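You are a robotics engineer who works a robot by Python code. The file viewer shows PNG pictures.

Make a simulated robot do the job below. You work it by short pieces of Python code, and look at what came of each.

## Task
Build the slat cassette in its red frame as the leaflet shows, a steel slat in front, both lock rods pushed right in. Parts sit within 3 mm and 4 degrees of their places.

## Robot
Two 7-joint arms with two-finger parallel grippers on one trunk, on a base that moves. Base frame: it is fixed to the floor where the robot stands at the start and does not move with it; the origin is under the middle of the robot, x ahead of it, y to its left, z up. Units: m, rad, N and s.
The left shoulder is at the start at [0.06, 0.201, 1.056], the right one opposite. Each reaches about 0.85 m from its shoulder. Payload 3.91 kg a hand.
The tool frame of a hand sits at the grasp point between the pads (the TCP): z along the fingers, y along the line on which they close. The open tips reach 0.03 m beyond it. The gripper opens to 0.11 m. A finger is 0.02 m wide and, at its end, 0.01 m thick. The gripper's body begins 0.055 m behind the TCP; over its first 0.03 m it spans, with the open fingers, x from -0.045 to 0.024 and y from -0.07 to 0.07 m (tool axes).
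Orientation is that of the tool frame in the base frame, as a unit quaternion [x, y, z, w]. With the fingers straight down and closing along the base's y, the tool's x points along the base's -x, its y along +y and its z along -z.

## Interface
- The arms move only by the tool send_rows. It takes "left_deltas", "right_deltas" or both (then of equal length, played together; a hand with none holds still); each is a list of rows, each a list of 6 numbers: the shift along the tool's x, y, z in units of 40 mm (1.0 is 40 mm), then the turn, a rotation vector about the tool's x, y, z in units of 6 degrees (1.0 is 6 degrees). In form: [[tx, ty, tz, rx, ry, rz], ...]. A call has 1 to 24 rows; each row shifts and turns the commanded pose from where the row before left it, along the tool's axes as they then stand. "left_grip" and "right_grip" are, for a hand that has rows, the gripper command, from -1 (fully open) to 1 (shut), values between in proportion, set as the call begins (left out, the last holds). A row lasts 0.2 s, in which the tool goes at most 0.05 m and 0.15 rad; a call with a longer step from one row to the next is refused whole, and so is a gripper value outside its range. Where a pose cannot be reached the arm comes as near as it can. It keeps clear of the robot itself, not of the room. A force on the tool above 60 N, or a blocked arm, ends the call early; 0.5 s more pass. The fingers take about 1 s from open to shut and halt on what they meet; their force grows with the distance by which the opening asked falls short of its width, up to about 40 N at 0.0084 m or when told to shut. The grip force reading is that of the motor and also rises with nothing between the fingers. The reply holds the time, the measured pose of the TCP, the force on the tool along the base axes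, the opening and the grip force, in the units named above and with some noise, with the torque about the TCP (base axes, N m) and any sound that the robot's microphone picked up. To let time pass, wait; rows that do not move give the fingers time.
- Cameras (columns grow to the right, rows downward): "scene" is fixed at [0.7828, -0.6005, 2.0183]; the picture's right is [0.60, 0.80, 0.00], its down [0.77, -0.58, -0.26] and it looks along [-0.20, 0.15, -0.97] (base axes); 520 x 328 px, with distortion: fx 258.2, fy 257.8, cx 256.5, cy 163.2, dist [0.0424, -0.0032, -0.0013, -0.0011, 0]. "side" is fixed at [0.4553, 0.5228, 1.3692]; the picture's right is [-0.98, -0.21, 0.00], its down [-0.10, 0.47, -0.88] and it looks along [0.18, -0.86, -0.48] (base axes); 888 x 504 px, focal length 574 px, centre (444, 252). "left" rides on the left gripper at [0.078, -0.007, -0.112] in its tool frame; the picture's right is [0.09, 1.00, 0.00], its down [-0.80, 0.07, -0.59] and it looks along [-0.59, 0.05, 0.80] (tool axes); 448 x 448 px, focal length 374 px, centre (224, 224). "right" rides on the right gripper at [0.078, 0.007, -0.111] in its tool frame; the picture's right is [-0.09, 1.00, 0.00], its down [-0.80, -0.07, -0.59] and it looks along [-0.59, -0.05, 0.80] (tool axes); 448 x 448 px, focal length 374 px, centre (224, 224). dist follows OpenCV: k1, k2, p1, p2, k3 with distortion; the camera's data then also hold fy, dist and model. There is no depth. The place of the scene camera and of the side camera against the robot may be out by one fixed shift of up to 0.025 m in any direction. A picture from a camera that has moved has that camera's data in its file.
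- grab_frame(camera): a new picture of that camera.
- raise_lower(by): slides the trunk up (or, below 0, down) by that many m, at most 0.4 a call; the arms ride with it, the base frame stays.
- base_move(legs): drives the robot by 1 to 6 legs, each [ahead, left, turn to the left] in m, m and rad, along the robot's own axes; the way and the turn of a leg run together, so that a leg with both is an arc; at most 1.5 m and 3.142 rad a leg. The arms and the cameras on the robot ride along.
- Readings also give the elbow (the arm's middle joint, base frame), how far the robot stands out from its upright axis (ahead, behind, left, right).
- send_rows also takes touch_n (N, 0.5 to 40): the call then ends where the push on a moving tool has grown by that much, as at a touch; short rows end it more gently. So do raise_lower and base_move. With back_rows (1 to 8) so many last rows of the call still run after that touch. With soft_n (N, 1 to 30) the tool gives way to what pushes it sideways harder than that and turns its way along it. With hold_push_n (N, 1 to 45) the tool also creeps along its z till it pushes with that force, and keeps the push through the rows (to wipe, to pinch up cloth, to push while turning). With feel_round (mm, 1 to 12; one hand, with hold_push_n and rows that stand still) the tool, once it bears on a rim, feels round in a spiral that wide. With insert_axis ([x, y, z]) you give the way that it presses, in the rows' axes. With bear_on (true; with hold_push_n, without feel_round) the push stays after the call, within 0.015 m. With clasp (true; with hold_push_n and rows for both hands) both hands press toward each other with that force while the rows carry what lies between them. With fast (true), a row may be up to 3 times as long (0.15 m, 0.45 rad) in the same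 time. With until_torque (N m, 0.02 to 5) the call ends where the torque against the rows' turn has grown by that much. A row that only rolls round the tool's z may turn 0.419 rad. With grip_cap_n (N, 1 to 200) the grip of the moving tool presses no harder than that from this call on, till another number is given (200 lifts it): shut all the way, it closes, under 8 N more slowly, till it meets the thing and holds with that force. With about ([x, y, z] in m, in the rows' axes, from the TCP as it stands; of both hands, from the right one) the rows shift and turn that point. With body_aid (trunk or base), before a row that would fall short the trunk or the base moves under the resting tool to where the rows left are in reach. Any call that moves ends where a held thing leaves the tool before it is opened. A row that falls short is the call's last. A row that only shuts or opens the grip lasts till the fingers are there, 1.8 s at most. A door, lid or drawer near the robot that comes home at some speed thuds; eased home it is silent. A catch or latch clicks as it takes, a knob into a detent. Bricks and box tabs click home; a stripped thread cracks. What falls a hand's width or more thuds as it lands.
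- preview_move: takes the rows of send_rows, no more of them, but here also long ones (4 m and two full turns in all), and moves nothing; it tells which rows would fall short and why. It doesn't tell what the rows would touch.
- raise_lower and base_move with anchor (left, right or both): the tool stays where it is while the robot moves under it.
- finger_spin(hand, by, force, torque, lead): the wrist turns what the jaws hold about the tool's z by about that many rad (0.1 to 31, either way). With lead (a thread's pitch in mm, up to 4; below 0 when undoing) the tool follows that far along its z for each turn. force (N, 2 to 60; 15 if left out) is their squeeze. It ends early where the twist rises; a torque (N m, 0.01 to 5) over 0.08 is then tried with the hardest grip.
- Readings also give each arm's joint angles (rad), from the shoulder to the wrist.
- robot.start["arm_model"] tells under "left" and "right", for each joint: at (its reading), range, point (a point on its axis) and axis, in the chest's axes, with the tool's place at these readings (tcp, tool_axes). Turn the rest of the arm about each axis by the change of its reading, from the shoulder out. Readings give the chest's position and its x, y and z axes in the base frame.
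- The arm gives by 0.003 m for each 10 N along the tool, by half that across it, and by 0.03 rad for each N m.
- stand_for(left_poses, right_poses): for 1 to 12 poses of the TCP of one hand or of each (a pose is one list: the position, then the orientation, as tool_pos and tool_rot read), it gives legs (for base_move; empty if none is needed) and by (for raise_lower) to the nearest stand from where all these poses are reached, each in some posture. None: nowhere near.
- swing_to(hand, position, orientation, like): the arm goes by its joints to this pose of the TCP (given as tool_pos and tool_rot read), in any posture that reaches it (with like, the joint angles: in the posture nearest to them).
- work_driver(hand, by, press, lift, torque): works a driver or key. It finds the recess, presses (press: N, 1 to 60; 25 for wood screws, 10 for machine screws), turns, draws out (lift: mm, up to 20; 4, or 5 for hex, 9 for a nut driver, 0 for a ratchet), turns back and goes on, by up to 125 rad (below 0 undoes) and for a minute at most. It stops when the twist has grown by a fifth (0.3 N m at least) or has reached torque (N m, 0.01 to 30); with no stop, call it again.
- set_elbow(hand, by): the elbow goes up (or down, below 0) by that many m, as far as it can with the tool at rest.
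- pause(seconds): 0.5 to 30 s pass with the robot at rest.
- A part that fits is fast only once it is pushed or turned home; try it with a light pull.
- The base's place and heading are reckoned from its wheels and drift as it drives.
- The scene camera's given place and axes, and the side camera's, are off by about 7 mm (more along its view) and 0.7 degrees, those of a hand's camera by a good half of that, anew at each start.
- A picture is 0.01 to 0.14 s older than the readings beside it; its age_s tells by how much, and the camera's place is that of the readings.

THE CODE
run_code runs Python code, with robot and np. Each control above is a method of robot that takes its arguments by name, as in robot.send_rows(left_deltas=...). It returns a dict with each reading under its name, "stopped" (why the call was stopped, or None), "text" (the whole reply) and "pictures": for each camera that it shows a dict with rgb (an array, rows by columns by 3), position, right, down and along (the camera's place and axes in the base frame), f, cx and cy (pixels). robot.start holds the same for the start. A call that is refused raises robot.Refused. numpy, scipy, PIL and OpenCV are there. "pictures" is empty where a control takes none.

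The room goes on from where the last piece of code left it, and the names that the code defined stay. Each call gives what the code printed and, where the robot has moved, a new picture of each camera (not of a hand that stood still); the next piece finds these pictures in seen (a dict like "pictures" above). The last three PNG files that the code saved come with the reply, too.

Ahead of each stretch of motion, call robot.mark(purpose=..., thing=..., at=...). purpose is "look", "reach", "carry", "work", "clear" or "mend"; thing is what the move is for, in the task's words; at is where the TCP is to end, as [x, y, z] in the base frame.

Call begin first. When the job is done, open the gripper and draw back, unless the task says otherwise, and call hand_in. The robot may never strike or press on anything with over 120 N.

Request:
begin()

```text
The code runs in /workdir/runs/start0.
clock: 0.0
left_tool_pos: [0.3065, -0.0294, 1.2053]
left_tool_rot: [0.001, 1.0, 0.001, 0.0]
left_ft_force: [-0.4, 0.0, 0.3]
left_wrist_torque: [-0.01, -0.02, 0.01]
left_gripper_width: 0.1099
left_grip_force: 0.1
left_joint angles: [-0.923, 0.335, 0.017, 1.443, -0.209, 1.649, 0.956]
left_elbow: [0.124, 0.2268, 1.3869]
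right_tool_pos: [0.1827, -0.5662, 1.1545]
right_tool_rot: [0.0, 1.0, 0.001, 0.0]
right_ft_force: [0.2, -0.8, -0.2]
right_wrist_torque: [-0.01, 0.02, -0.03]
right_gripper_width: 0.1102
right_grip_force: 0.1
right_joint angles: [0.543, -0.12, -0.476, 1.431, -0.234, 1.515, -1.047]
right_elbow: [0.0266, -0.2968, 1.3768]
trunk travel left (down, up): [-0.5, 0.09]
robot x, y, heading: [-0.0028, -0.0016, -0.005]
stands out: [0.36, 0.287, 0.299, 0.638]
chest position: [0.0011, -0.0003, 1.0557]
chest axes: [[1.0, 0.0, -0.0007], [0.0, 1.0, 0.0011], [0.0007, -0.0011, 1.0]]
at 0 s; pictures: scene, right, left, side
```

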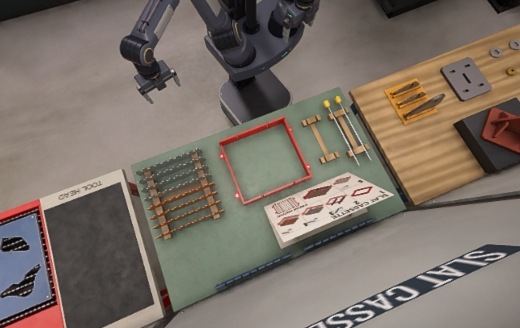

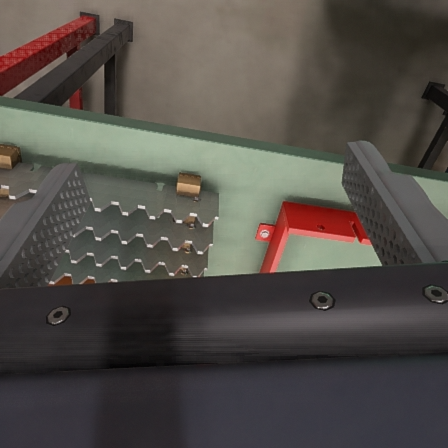

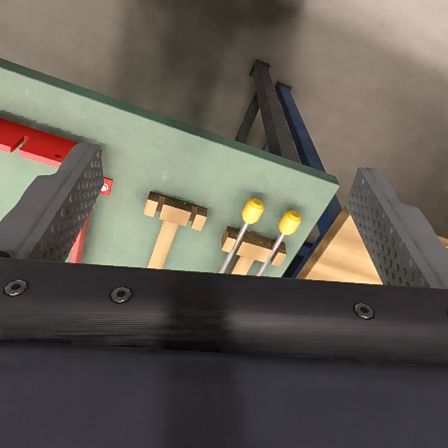

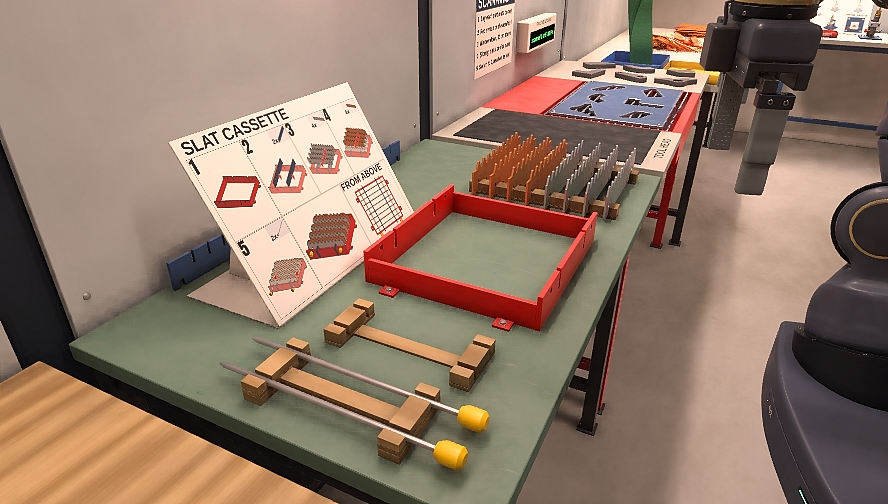

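```python
from PIL import Image
import cv2, os
print(os.getcwd())
P=robot.start['pictures']
for k,v in P.items():
    print(k,{a:(b if a!='rgb' else b.shape) for a,b in v.items()})
    Image.fromarray(v['rgb']).save(f'start_{k}.png')
def crop(img,box,s,name):
    im=Image.fromarray(img).crop(box)
    im=im.resize((int(im.width*s),int(im.height*s)),Image.BICUBIC)
    im.save(name)
crop(P['side']['rgb'],(160,70,430,340),4,'a.png')
crop(P['scene']['rgb'],(120,70,420,320),4,'b.png')
print({k:v for k,v in robot.start.items() if k not in('pictures','text')})
```

```text
/workdir/runs/start0
scene {'position': array([ 0.7828, -0.6005,  2.0183]), 'right': array([0.6031, 0.7977, 0.    ]), 'down': array([ 0.7709, -0.5828, -0.2571]), 'along': array([-0.205 ,  0.155 , -0.9664]), 'f': 258.2, 'cx': 256.5, 'cy': 163.2, 'fy': 257.8, 'dist': array([ 0.0424, -0.0032, -0.0013, -0.0011,  0.    ]), 'model': 'radial', 'age_s': 0.043, 'rgb': (328, 520, 3)}
right {'position': array([ 0.1039, -0.561 ,  1.2658]), 'right': array([0.0884, 0.9961, 0.0033]), 'down': array([ 0.8014, -0.0731,  0.5936]), 'along': array([ 0.5916, -0.0498, -0.8047]), 'f': 374.2, 'cx': 224.0, 'cy': 224.0, 'age_s': 0.037, 'rgb': (448, 448, 3)}
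left {'position': array([ 0.2292, -0.0349,  1.3161]), 'right': array([-0.0882,  0.9961,  0.001 ]), 'down': array([0.8016, 0.0703, 0.5936]), 'along': array([ 0.5912,  0.0531, -0.8047]), 'f': 374.2, 'cx': 224.0, 'cy': 224.0, 'age_s': 0.018, 'rgb': (448, 448, 3)}
side {'position': array([0.4553, 0.5228, 1.3692]), 'right': array([-0.9776, -0.2107,  0.    ]), 'down': array([-0.1013,  0.47  , -0.8768]), 'along': array([ 0.1847, -0.8571, -0.4808]), 'f': 573.9, 'cx': 444.0, 'cy': 252.0, 'age_s': 0.033, 'rgb': (504, 888, 3)}
{'stopped': None, 'clock': 0.0, 'left_tool_pos': [0.3065, -0.0294, 1.2053], 'left_tool_rot': [0.001, 1.0, 0.001, 0.0], 'left_ft_force': [-0.4, 0.0, 0.3], 'left_wrist_torque': [-0.01, -0.02, 0.01], 'left_gripper_width': 0.1099, 'left_grip_force': 0.1, 'left_joint angles': [-0.923, 0.335, 0.017, 1.443, -0.209, 1.649, 0.956], 'left_elbow': [0.124, 0.2268, 1.3869], 'right_tool_pos': [0.1827, -0.5662, 1.1545], 'right_tool_rot': [0.0, 1.0, 0.001, 0.0], 'right_ft_force': [0.2, -0.8, -0.2], 'right_wrist_torque': [-0.01, 0.02, -0.03], 'right_gripper_width': 0.1102, 'right_grip_force': 0.1, 'right_joint angles': [0.543, -0.12, -0.476, 1.431, -0.234, 1.515, -1.047], 'right_elbow': [0.0266, -0.2968, 1.3768], 'trunk travel left (down, up)': [-0.5, 0.09], 'robot x, y, heading': [-0.0028, -0.0016, -0.005], 'stands out': [0.36, 0.287, 0.299, 0.638], 'chest position': [0.0011, -0.0003, 1.0557], 'chest axes': [[1.0, 0.0, -0.0007], [0.0, 1.0, 0.0011], [0.0007, -0.0011, 1.0]], 'arm_model': {'left': {'at': [-0.9238, 0.33563, 0.01815, 1.44269, -0.20979, 1.64846, 0.95574], 'range': [[-2.25147, 2.25147], [-1.46608, 2.05949], [-2.56563, 2.56563], [0.03491, 2.6529], [-2.86234, 2.86234], [-2.00713, 2.00713], [-3.00197, 3.00197]], 'point': [[0.0593, 0.1472, -0.1511], [0.0592, 0.2025, 0.0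], [0.0793, 0.2104, 0.0991], [0.1261, 0.2289, 0.3303], [0.1835, 0.1476, 0.3382], [0.3056, -0.0251, 0.355], [0.3056, -0.0252, 0.285]], 'axis': [[-0.0007, 0.3439, 0.939], [0.7981, 0.566, -0.2067], [-0.1978, -0.0779, -0.9772], [0.8083, 0.5509, -0.2076], [-0.5752, 0.8142, -0.0792], [0.8167, 0.577, 0.0], [-0.0009, 0.0013, 1.0]], 'slides': [False, False, False, False, False, False, False], 'tcp': [0.3057, -0.0254, 0.15], 'tool_axes': [[-1.0, -0.0001, -0.0009], [-0.0001, 1.0, -0.0013], [0.0009, -0.0013, -1.0]]}, 'right': {'at': [0.5428, -0.1199, -0.47578, 1.431, -0.2344, 1.51477, -1.0465], 'range': [[-2.25147, 2.25147], [-1.46608, 2.05949], [-2.56563, 2.56563], [0.03491, 2.6529], [-2.86234, 2.86234], [-2.00713, 2.00713], [-3.00197, 3.00197]], 'point': [[0.0593, -0.1452, -0.1508], [0.0592, -0.2003, 0.0005], [0.0488, -0.2288, 0.0972], [0.0244, -0.2954, 0.323], [0.0743, -0.3817, 0.3175], [0.1803, -0.5651, 0.3058], [0.1804, -0.5651, 0.2358]], 'axis': [[0.0007, 0.3419, -0.9398], [0.5163, 0.8047, 0.2931], [-0.1031, -0.2814, 0.9541], [0.8484, 0.4759, 0.232], [0.4999, -0.8644, -0.0548], [0.8657, 0.5006, 0.0001], [0.0007, -0.0009, -1.0]], 'slides': [False, False, False, False, False, False, False], 'tcp': [0.1805, -0.5653, 0.1008], 'tool_axes': [[-1.0, 0.0, -0.0007], [0.0, 1.0, -0.001], [0.0007, -0.0009, -1.0]]}}}
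at 0 s; pictures: start_side.png, a.png, b.png
```

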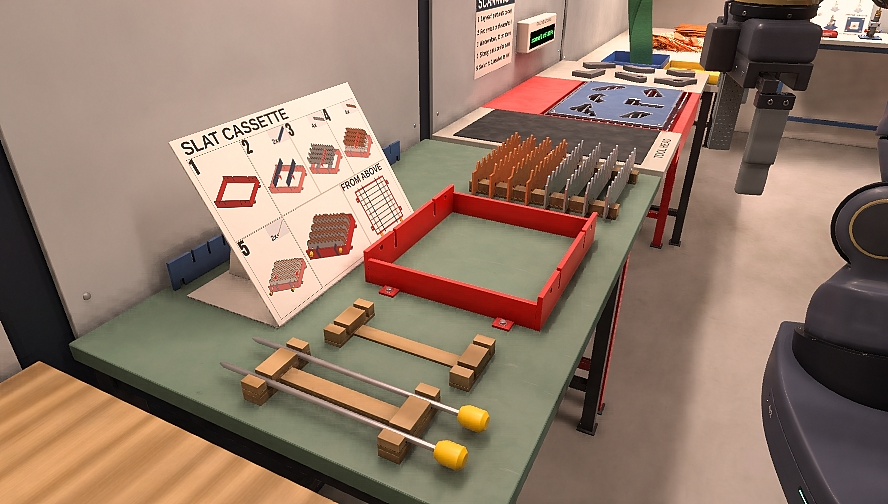

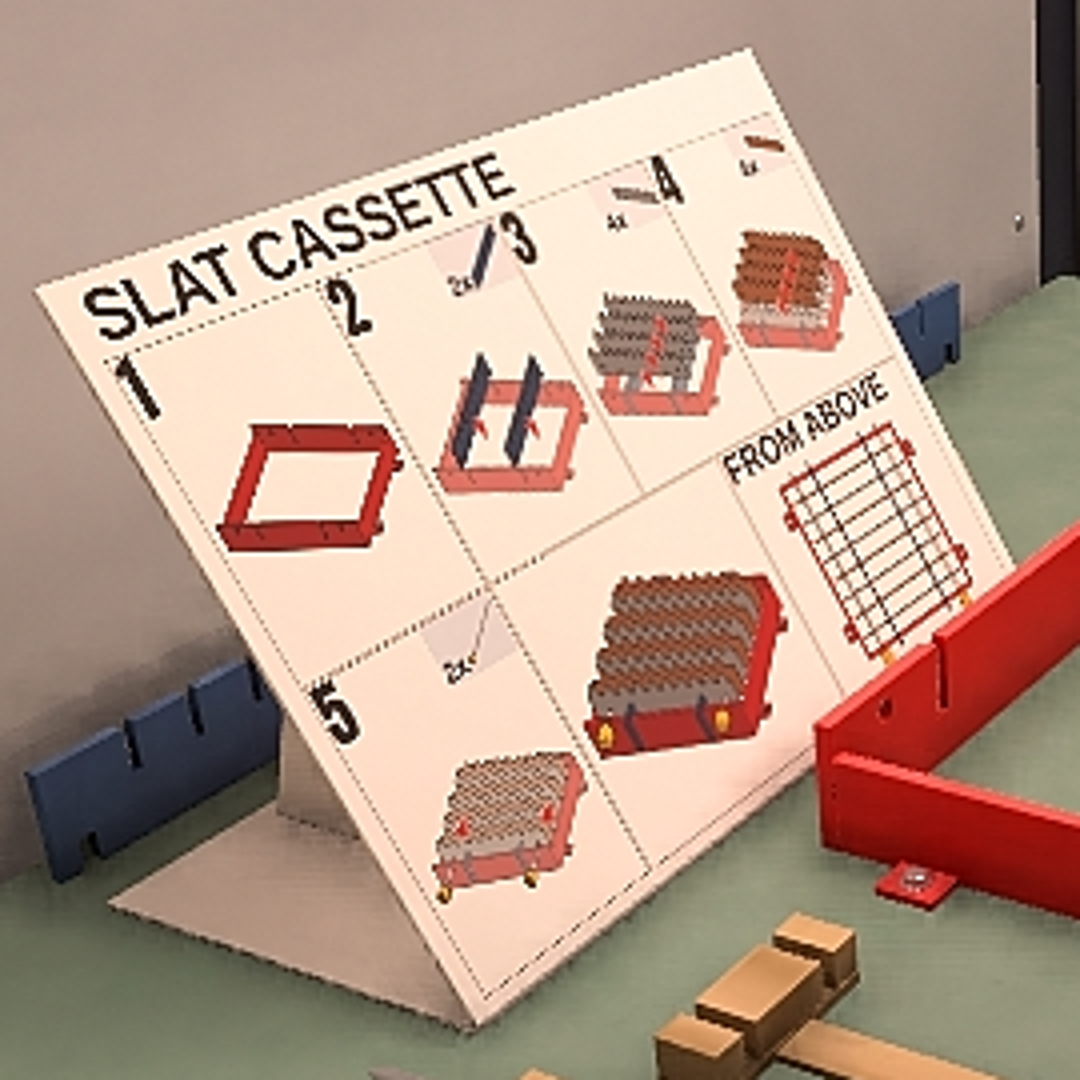

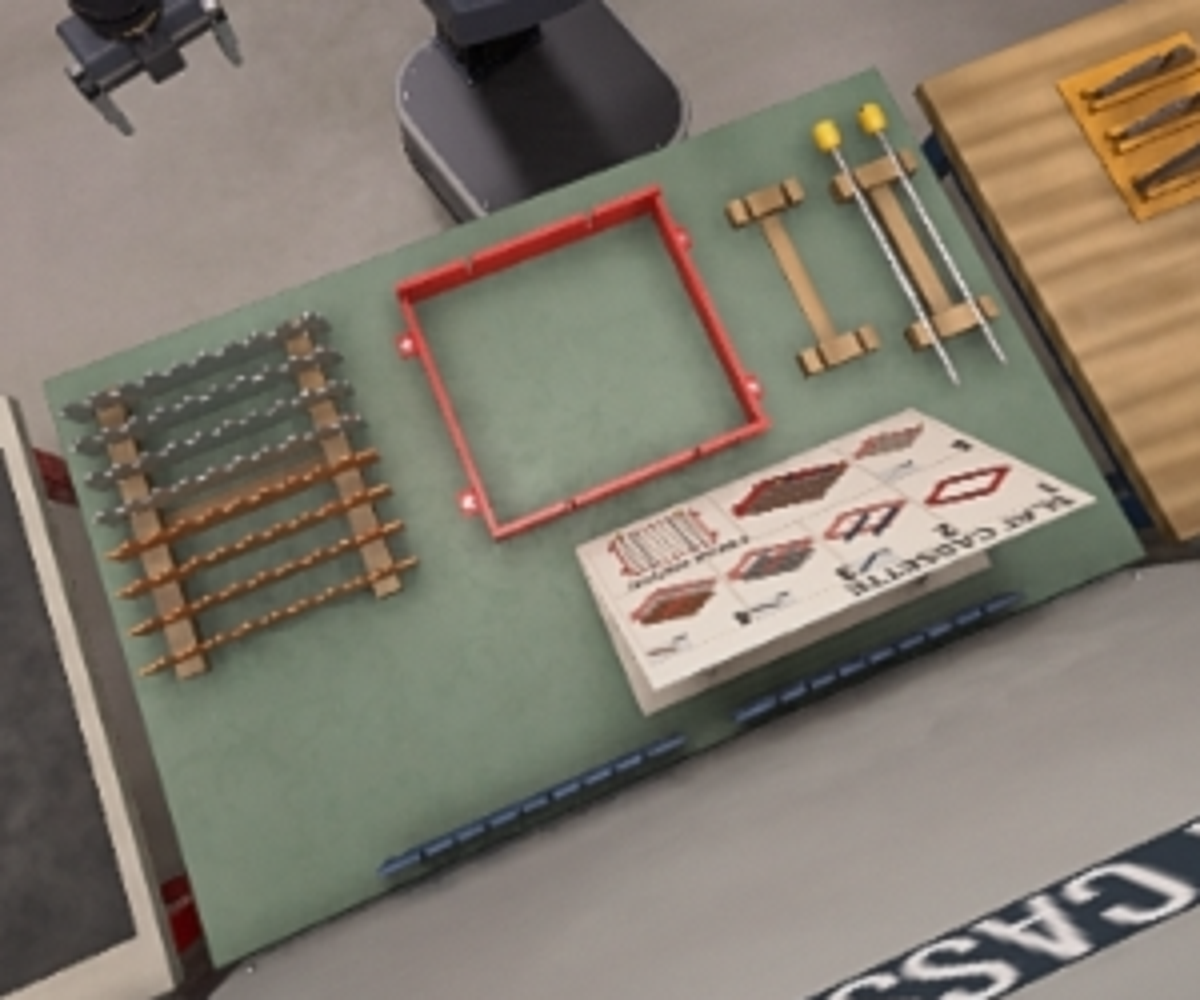

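```python
import time
def avg(cam,n=8):
    fr=[robot.grab_frame(camera=cam) for _ in range(n)]
    ps=[f['pictures'][cam] for f in fr]
    p=dict(ps[-1]); p['rgb']=np.clip(np.mean([q['rgb'].astype(float) for q in ps],0)+.5,0,255).astype(np.uint8)
    return p
t=time.time()
S0=avg('scene'); D0=avg('side'); 
print(time.time()-t)
crop(S0['rgb'],(190,190,400,310),6,'a.png')
crop(D0['rgb'],(150,200,300,330),8,'b.png')
crop(D0['rgb'],(340,110,670,340),4,'c.png')
r=robot.grab_frame(camera='scene'); print(r['text'])
```

```text
11.101144313812256
taken
at 0 s; pictures: a.png, b.png, c.png
```

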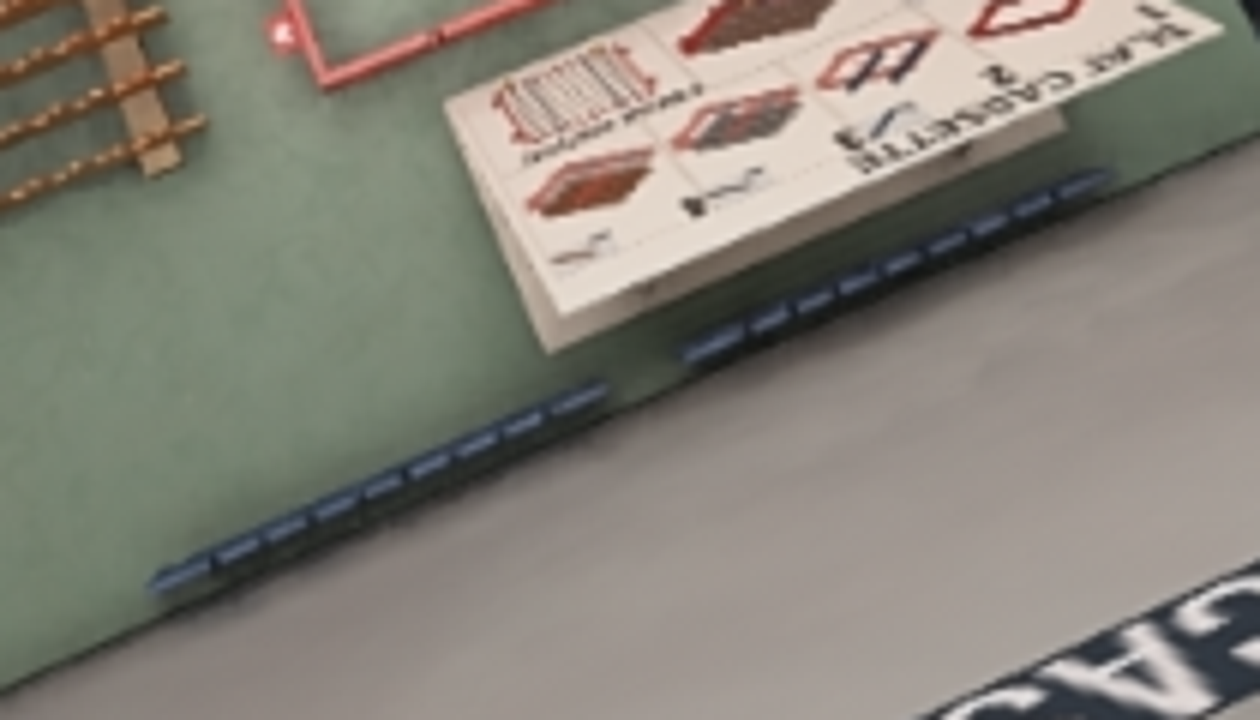

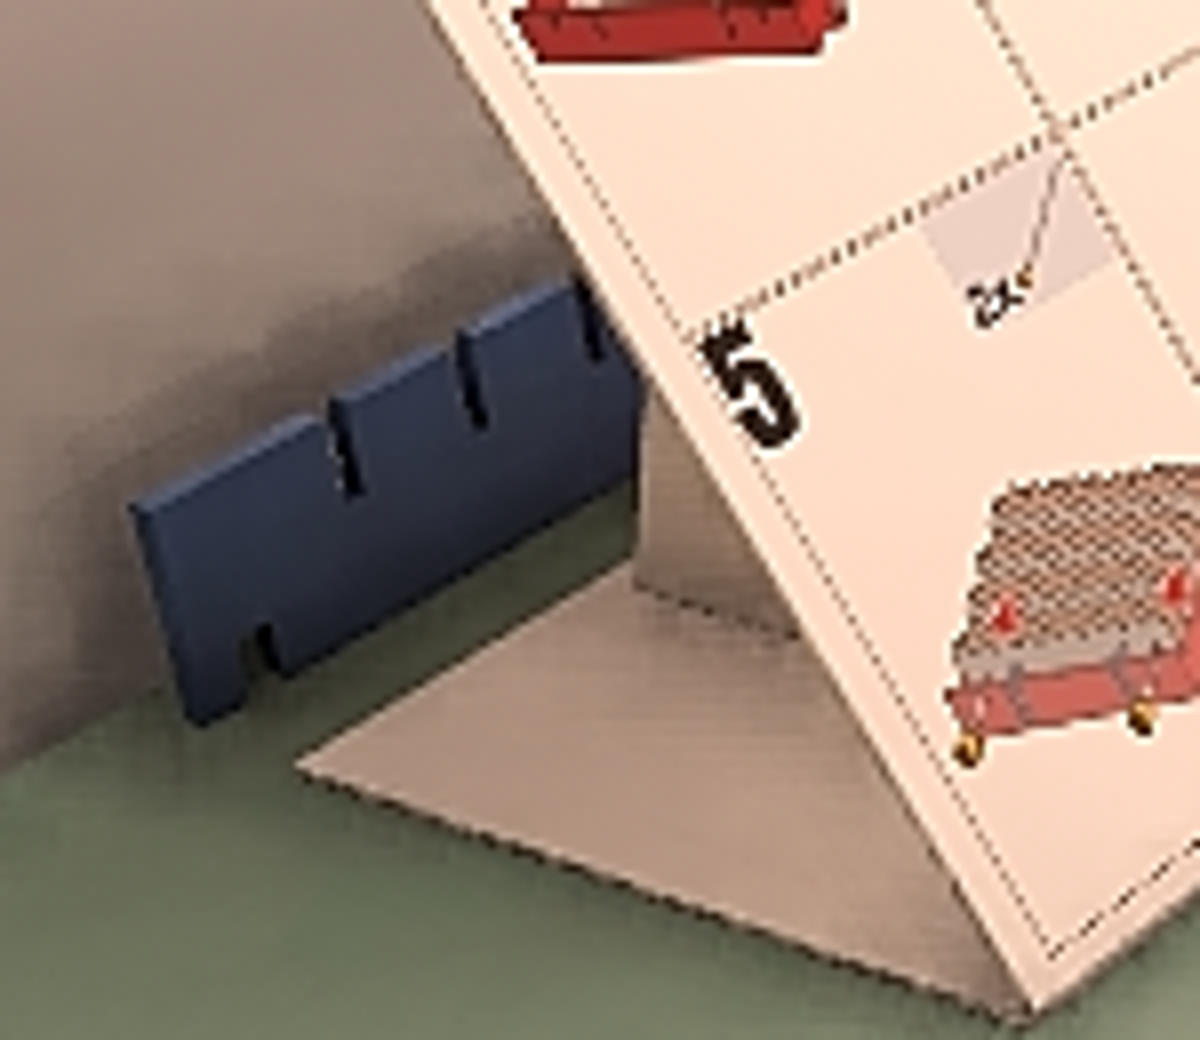

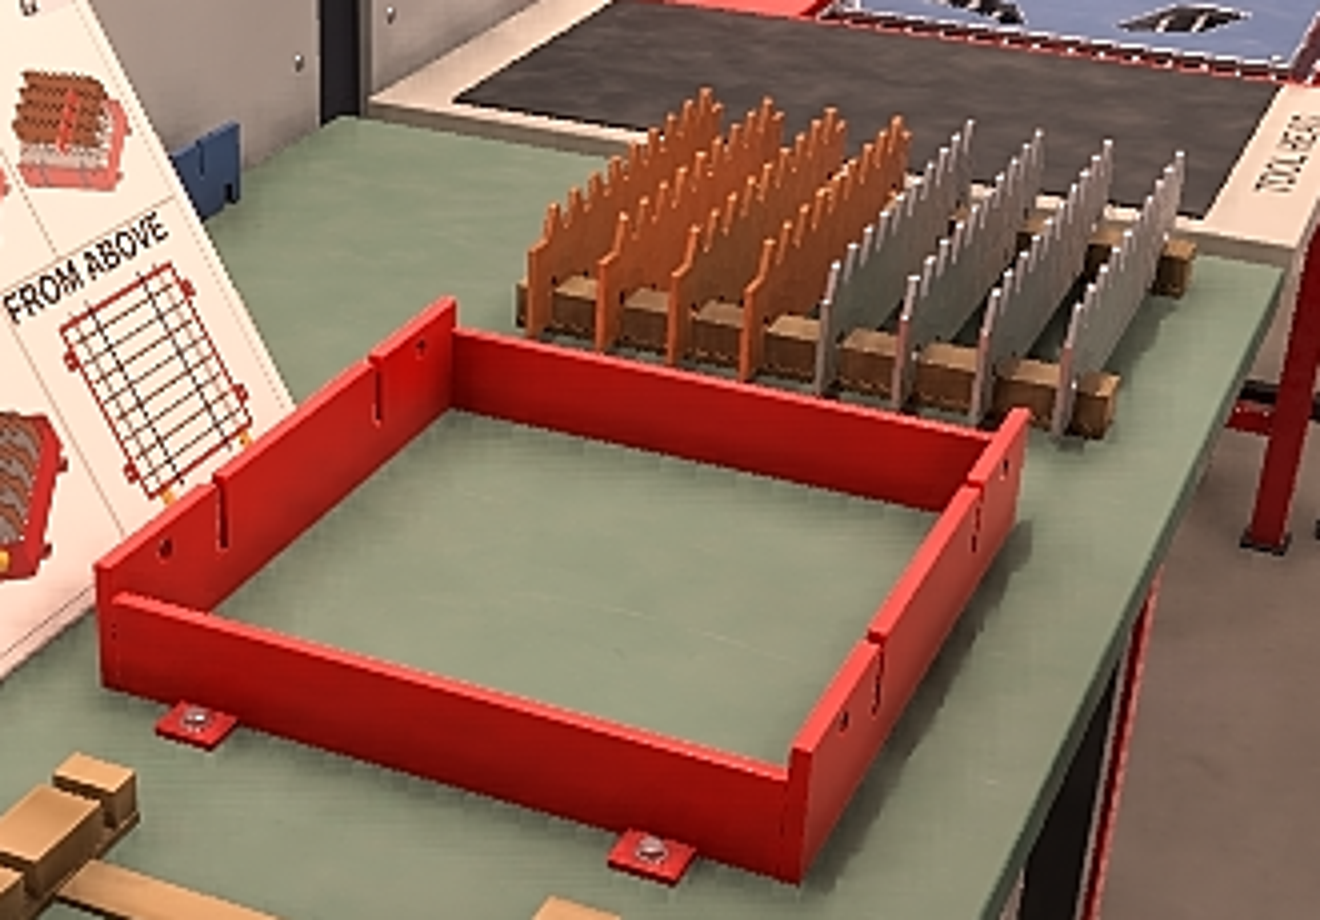

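```python
np.set_printoptions(precision=4,suppress=True,linewidth=160)
def ray(c,u,v):
    if 'dist' in c and c.get('dist') is not None:
        K=np.array([[c['f'],0,c['cx']],[0,c.get('fy',c['f']),c['cy']],[0,0,1.]])
        p=cv2.undistortPoints(np.array([[[u,v]]],float),K,np.array(c['dist'],float))[0,0]
        x,y=p
    else:
        x=(u-c['cx'])/c['f']; y=(v-c['cy'])/c['f']
    d=x*np.array(c['right'])+y*np.array(c['down'])+np.array(c['along'])
    return np.array(c['position'],float),d/np.linalg.norm(d)
def proj(c,X):
    X=np.atleast_2d(X)-np.array(c['position'])
    z=X@np.array(c['along']); x=X@np.array(c['right'])/z; y=X@np.array(c['down'])/z
    if 'dist' in c and c.get('dist') is not None:
        k1,k2,p1,p2,k3=c['dist']; r2=x*x+y*y; f=1+k1*r2+k2*r2*r2+k3*r2**3
        x,y=x*f+2*p1*x*y+p2*(r2+2*x*x), y*f+p1*(r2+2*y*y)+2*p2*x*y
    return np.c_[c['f']*x+c['cx'],c.get('fy',c['f'])*y+c['cy']]
def tri(obs):
    A=np.zeros((3,3));b=np.zeros(3);rs=[]
    for c,u,v in obs:
        o,d=ray(c,u,v);M=np.eye(3)-np.outer(d,d);A+=M;b+=M@o;rs.append((o,M))
    X=np.linalg.solve(A,b)
    return X,[round(float(np.linalg.norm(M@(X-o))),4) for o,M in rs]
def onz(c,u,v,z):
    o,d=ray(c,u,v);return o+d*(z-o[2])/d[2]
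# pixel coords (continuous, corner origin)
sc=lambda x,y:(S0,120+x/4,70+y/4)
sd=lambda x,y:(D0,340+x/4,110+y/4)
pts={'FL top':[sc(657,189),sd(800,748)],'FR top':[sc(399,290),sd(1020,410)],'BL top':[sc(768,426),sd(101,568)],'BR top':[sc(497,537),sd(448,298)],
'screwFL':[sc(683,238),sd(651,850)],'screwBL':[sc(753,386),sd(196,718)],
'knob1':[sc(826,135),(D0,474,418)],'knob2':[sc(872,118),(D0,451,455)],
'tip1':[sc(957,384),(D0,253,339)],'tip2':[sc(1004,362),(D0,221,364)],
'leafTL':[sc(1096,498),(D0,169,142)],'leafTR':[sc(652,692),(D0,347.5,82)],'leafBL':[sc(912,408),(D0,279,326)],
'tableBL':[sc(1146,555),(D0,69,345)],'tableBR':[sc(216,968),(D0,425,139)],'tableFR':[sc(44,381),(D0,661,177)],
'carL end':[(S0,190+1112/6,190+181/6),(D0,150+138/8,200+505/8)],'carR end':[(S0,190+150/6,190+587/6),sd(237,124)]}
for k,o in pts.items(): print(k,*tri(o))
```

```text
FL top [ 0.4587 -0.1876  0.9155] [0.0079, 0.0079]
FR top [ 0.379  -0.4973  0.9175] [0.006, 0.006]
BL top [ 0.7498 -0.2638  0.9135] [0.0078, 0.0078]
BR top [ 0.6679 -0.5723  0.9186] [0.0063, 0.0063]
screwFL [ 0.5107 -0.1833  0.8651] [0.0068, 0.0068]
screwBL [ 0.7019 -0.233   0.8661] [0.0078, 0.0078]
knob1 [0.5166 0.0328 0.8805] [0.0085, 0.0085]
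knob2 [0.5324 0.0918 0.8804] [0.0079, 0.0079]
tip1 [ 0.8406 -0.05    0.8791] [0.0091, 0.0091]
tip2 [0.8533 0.0094 0.8808] [0.0093, 0.0093]
leafTL [ 0.9743 -0.1413  1.1221] [0.0076, 0.0076]
leafTR [ 0.8706 -0.5493  1.1224] [0.0071, 0.0071]
leafBL [ 0.8309 -0.1036  0.8647] [0.0085, 0.0085]
tableBL [ 1.1076 -0.007   0.8564] [0.0091, 0.0091]
tableBR [ 0.8383 -1.0421  0.8592] [0.0102, 0.0102]
tableFR [ 0.207  -0.8787  0.8588] [0.0082, 0.0082]
carL end [ 1.0511 -0.1698  0.9068] [0.0092, 0.0092]
carR end [ 0.8607 -0.8532  0.9104] [0.0086, 0.0086]
at 0 s; pictures: none, as the robot has not moved
```

```python
th=np.radians(-14.6); C0=np.array([0.564,-0.380,0.857])
def toT(X):
    d=np.atleast_2d(X)-C0
    return np.c_[d[:,0]*np.cos(th)+d[:,1]*np.sin(th),-d[:,0]*np.sin(th)+d[:,1]*np.cos(th),d[:,2]].squeeze()
pts.update({'wallscrewL':[sc(1138,575),(D0,87,296)],'wallscrewR':[sc(250,968),sd(298,62)],
 'easelBL':[(S0,190+1067/6,190+128/6),(D0,150+295/8,200+767/8)],
 'carLbottom':[(S0,190+1108/6,190+176/6),(D0,150+200/8,200+726/8)]})
for k,o in pts.items():
    X,e=tri(o);print(k,toT(X),e)
for nm,(x,y) in {'cRa':(150,587),'cRb':(607,388),'cLa':(683,356),'cLb':(1112,181)}.items():
    print(nm,toT(onz(S0,190+x/6,190+y/6,0.91)))
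for nm,(x,y) in {'easelBR':(549,353),'easelBL':(1067,128),'edge1':(0,692),'edge2':(1260,140)}.items():
    print(nm,toT(onz(S0,190+x/6,190+y/6,0.86)))
crop(S0['rgb'],(0,0,520,328),3,'a.png')
crop(D0['rgb'],(0,180,330,504),4,'b.png')
crop(D0['rgb'],(660,0,888,504),2.5,'c.png')
```

```text
FL top [-0.1504  0.1597  0.0585] [0.0079, 0.0079]
FR top [-0.1495 -0.1602  0.0605] [0.006, 0.006]
BL top [0.1505 0.1593 0.0565] [0.0078, 0.0078]
BR top [ 0.149  -0.1599  0.0616] [0.0063, 0.0063]
screwFL [-0.1012  0.1769  0.0081] [0.0068, 0.0068]
screwBL [0.0964 0.177  0.0091] [0.0078, 0.0078]
knob1 [-0.1499  0.3875  0.0235] [0.0085, 0.0085]
knob2 [-0.1495  0.4486  0.0234] [0.0079, 0.0079]
tip1 [0.1844 0.3891 0.0221] [0.0091, 0.0091]
tip2 [0.1818 0.4498 0.0238] [0.0093, 0.0093]
leafTL [0.3369 0.3344 0.2651] [0.0076, 0.0076]
leafTR [ 0.3394 -0.0866  0.2654] [0.0071, 0.0071]
leafBL [0.1886 0.3348 0.0077] [0.0085, 0.0085]
tableBL [ 0.4321  0.4979 -0.0006] [0.0091, 0.0091]
tableBR [ 0.4323 -0.5716  0.0022] [0.0102, 0.0102]
tableFR [-0.2198 -0.5726  0.0018] [0.0082, 0.0082]
carL end [0.4184 0.3262 0.0498] [0.0092, 0.0092]
carR end [ 0.4064 -0.3831  0.0534] [0.0086, 0.0086]
wallscrewL [0.4393 0.4495 0.0522] [0.0085, 0.0085]
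wallscrewR [ 0.4382 -0.5234  0.0535] [0.0105, 0.0105]
easelBL [0.379  0.3345 0.0037] [0.0092, 0.0092]
carLbottom [0.4141 0.3374 0.0063] [0.0011, 0.0011]
cRa [ 0.3991 -0.3877  0.053 ]
cRb [ 0.4027 -0.0625  0.053 ]
cLa [ 0.4037 -0.0065  0.053 ]
cLb [0.4114 0.3174 0.053 ]
easelBR [ 0.372  -0.0864  0.003 ]
easelBL [0.3724 0.3276 0.003 ]
edge1 [ 0.4259 -0.5112  0.003 ]
edge2 [0.4322 0.4515 0.003 ]
at 0 s; pictures: a.png, b.png, c.png
```

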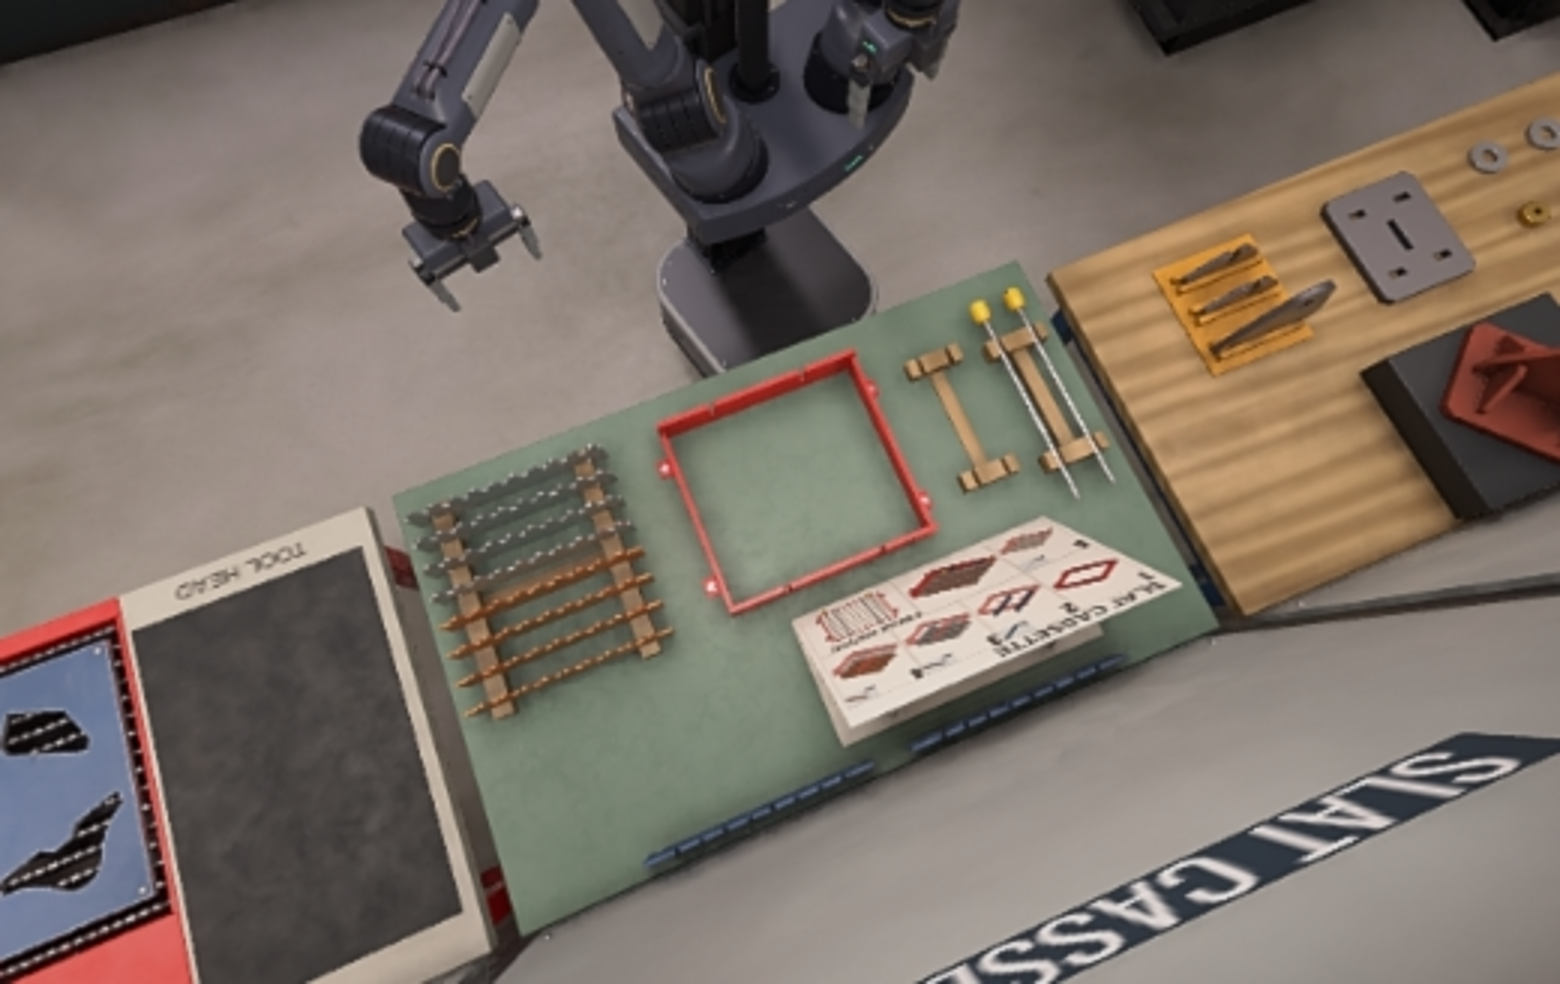

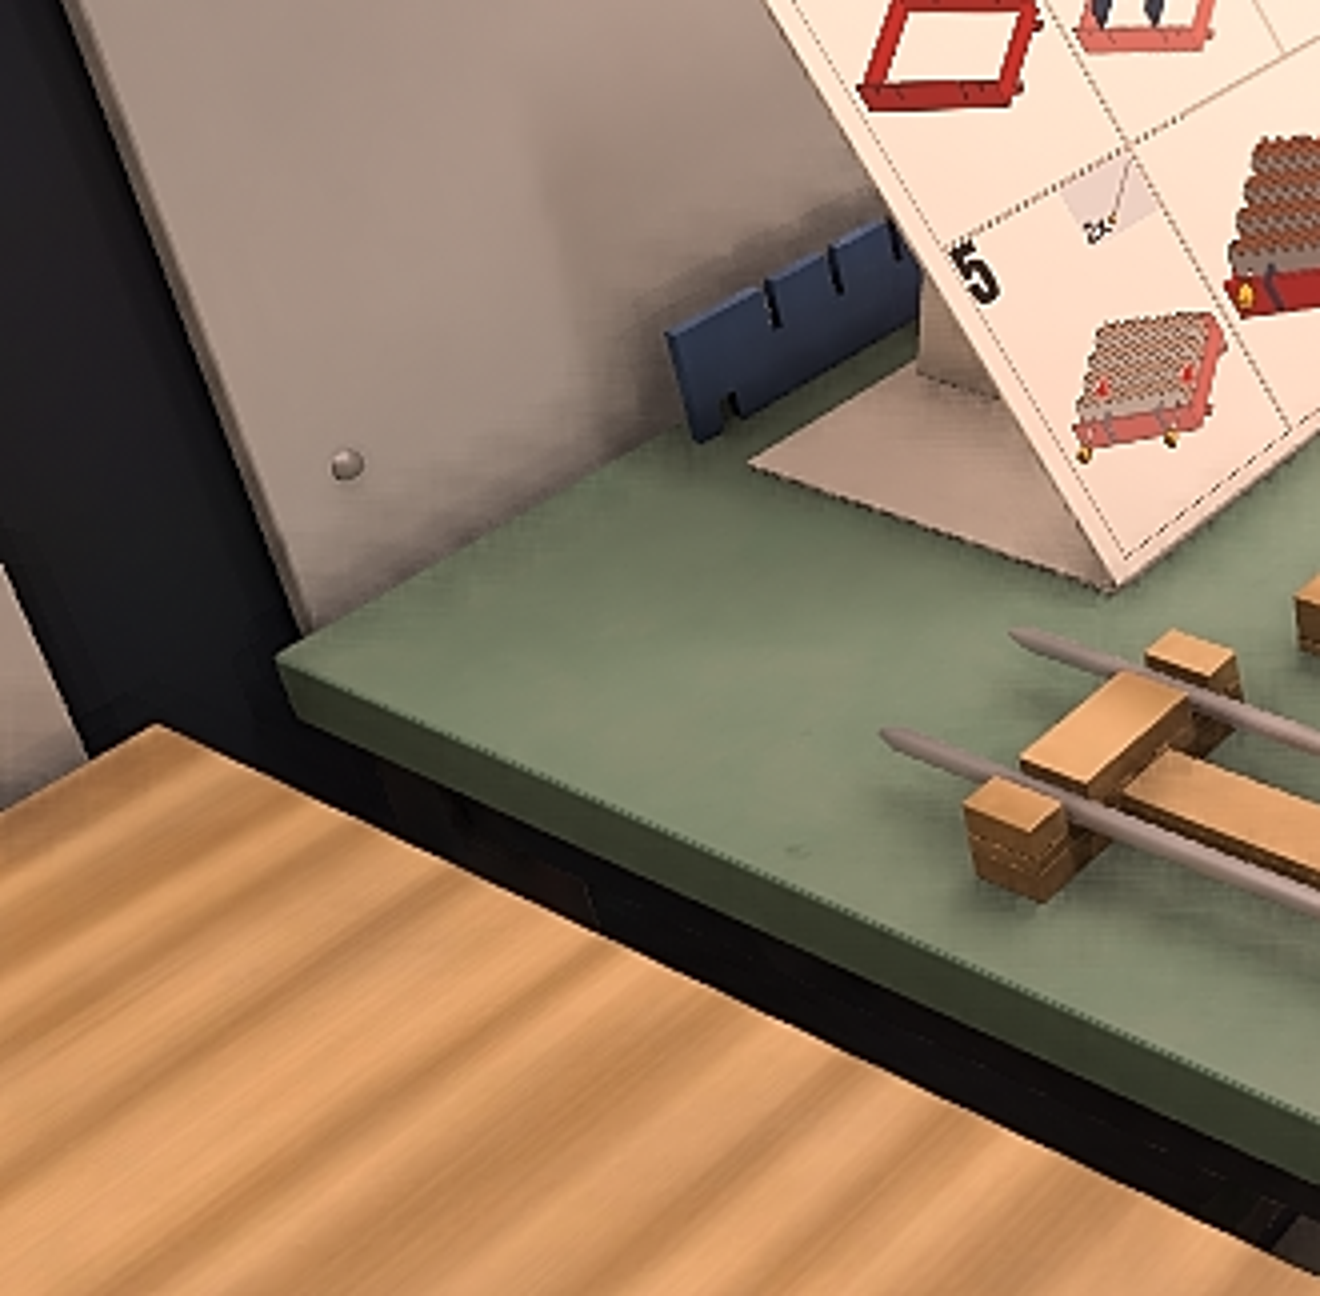

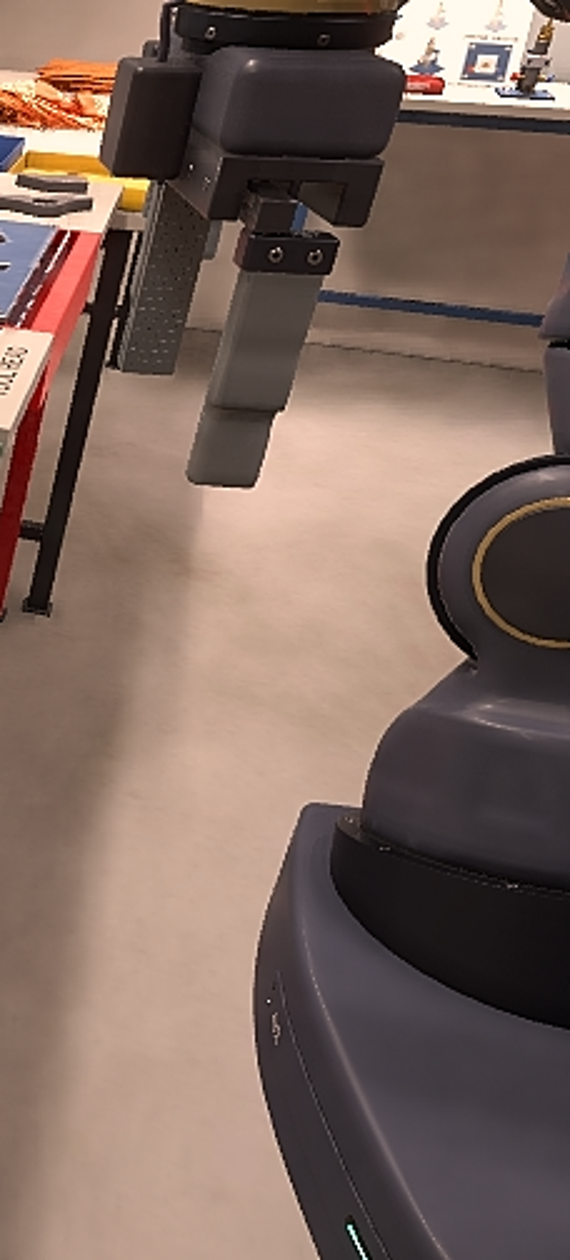

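```python
print('icon',tri([(S0,790/3,205/3),(D0,660+275/2.5,1028/2.5)]))
print('led',tri([(S0,853/3,163/3),(D0,802,499)]))
print('corner',tri([(S0,700/3,228/3),(D0,660+305/2.5,805/2.5)]))
st=robot.start
for nm in('left','right'):
    p=np.array(st[nm+'_tool_pos'])
    for s in(1,-1):
        X=p+[0,s*.06,-.03]
        print(nm,s,proj(S0,X),proj(D0,X))
crop(S0['rgb'],(120,0,330,130),6,'a.png')
crop(D0['rgb'],(690,0,830,210),6,'b.png')
crop(D0['rgb'],(480,180,888,504),3,'c.png')
import inspect
print([m for m in dir(robot) if not m.startswith('_')])
```

```text
icon (array([ 0.1633, -0.0831,  0.8544]), [0.0075, 0.0075])
led (array([0.1669, 0.0513, 0.8584]), [0.0083, 0.0083])
corner (array([ 0.1193, -0.2407,  0.8849]), [0.0029, 0.0029])
left 1 [[312.4225  29.0258]] [[737.2694 197.5663]]
left -1 [[288.118   45.3937]] [[710.7598 152.2299]]
right 1 [[181.9208  88.447 ]] [[736.1946 106.0172]]
right -1 [[154.9891 105.4299]] [[721.4221  89.5233]]
['Refused', 'start']
at 0 s; pictures: a.png, b.png, c.png
```

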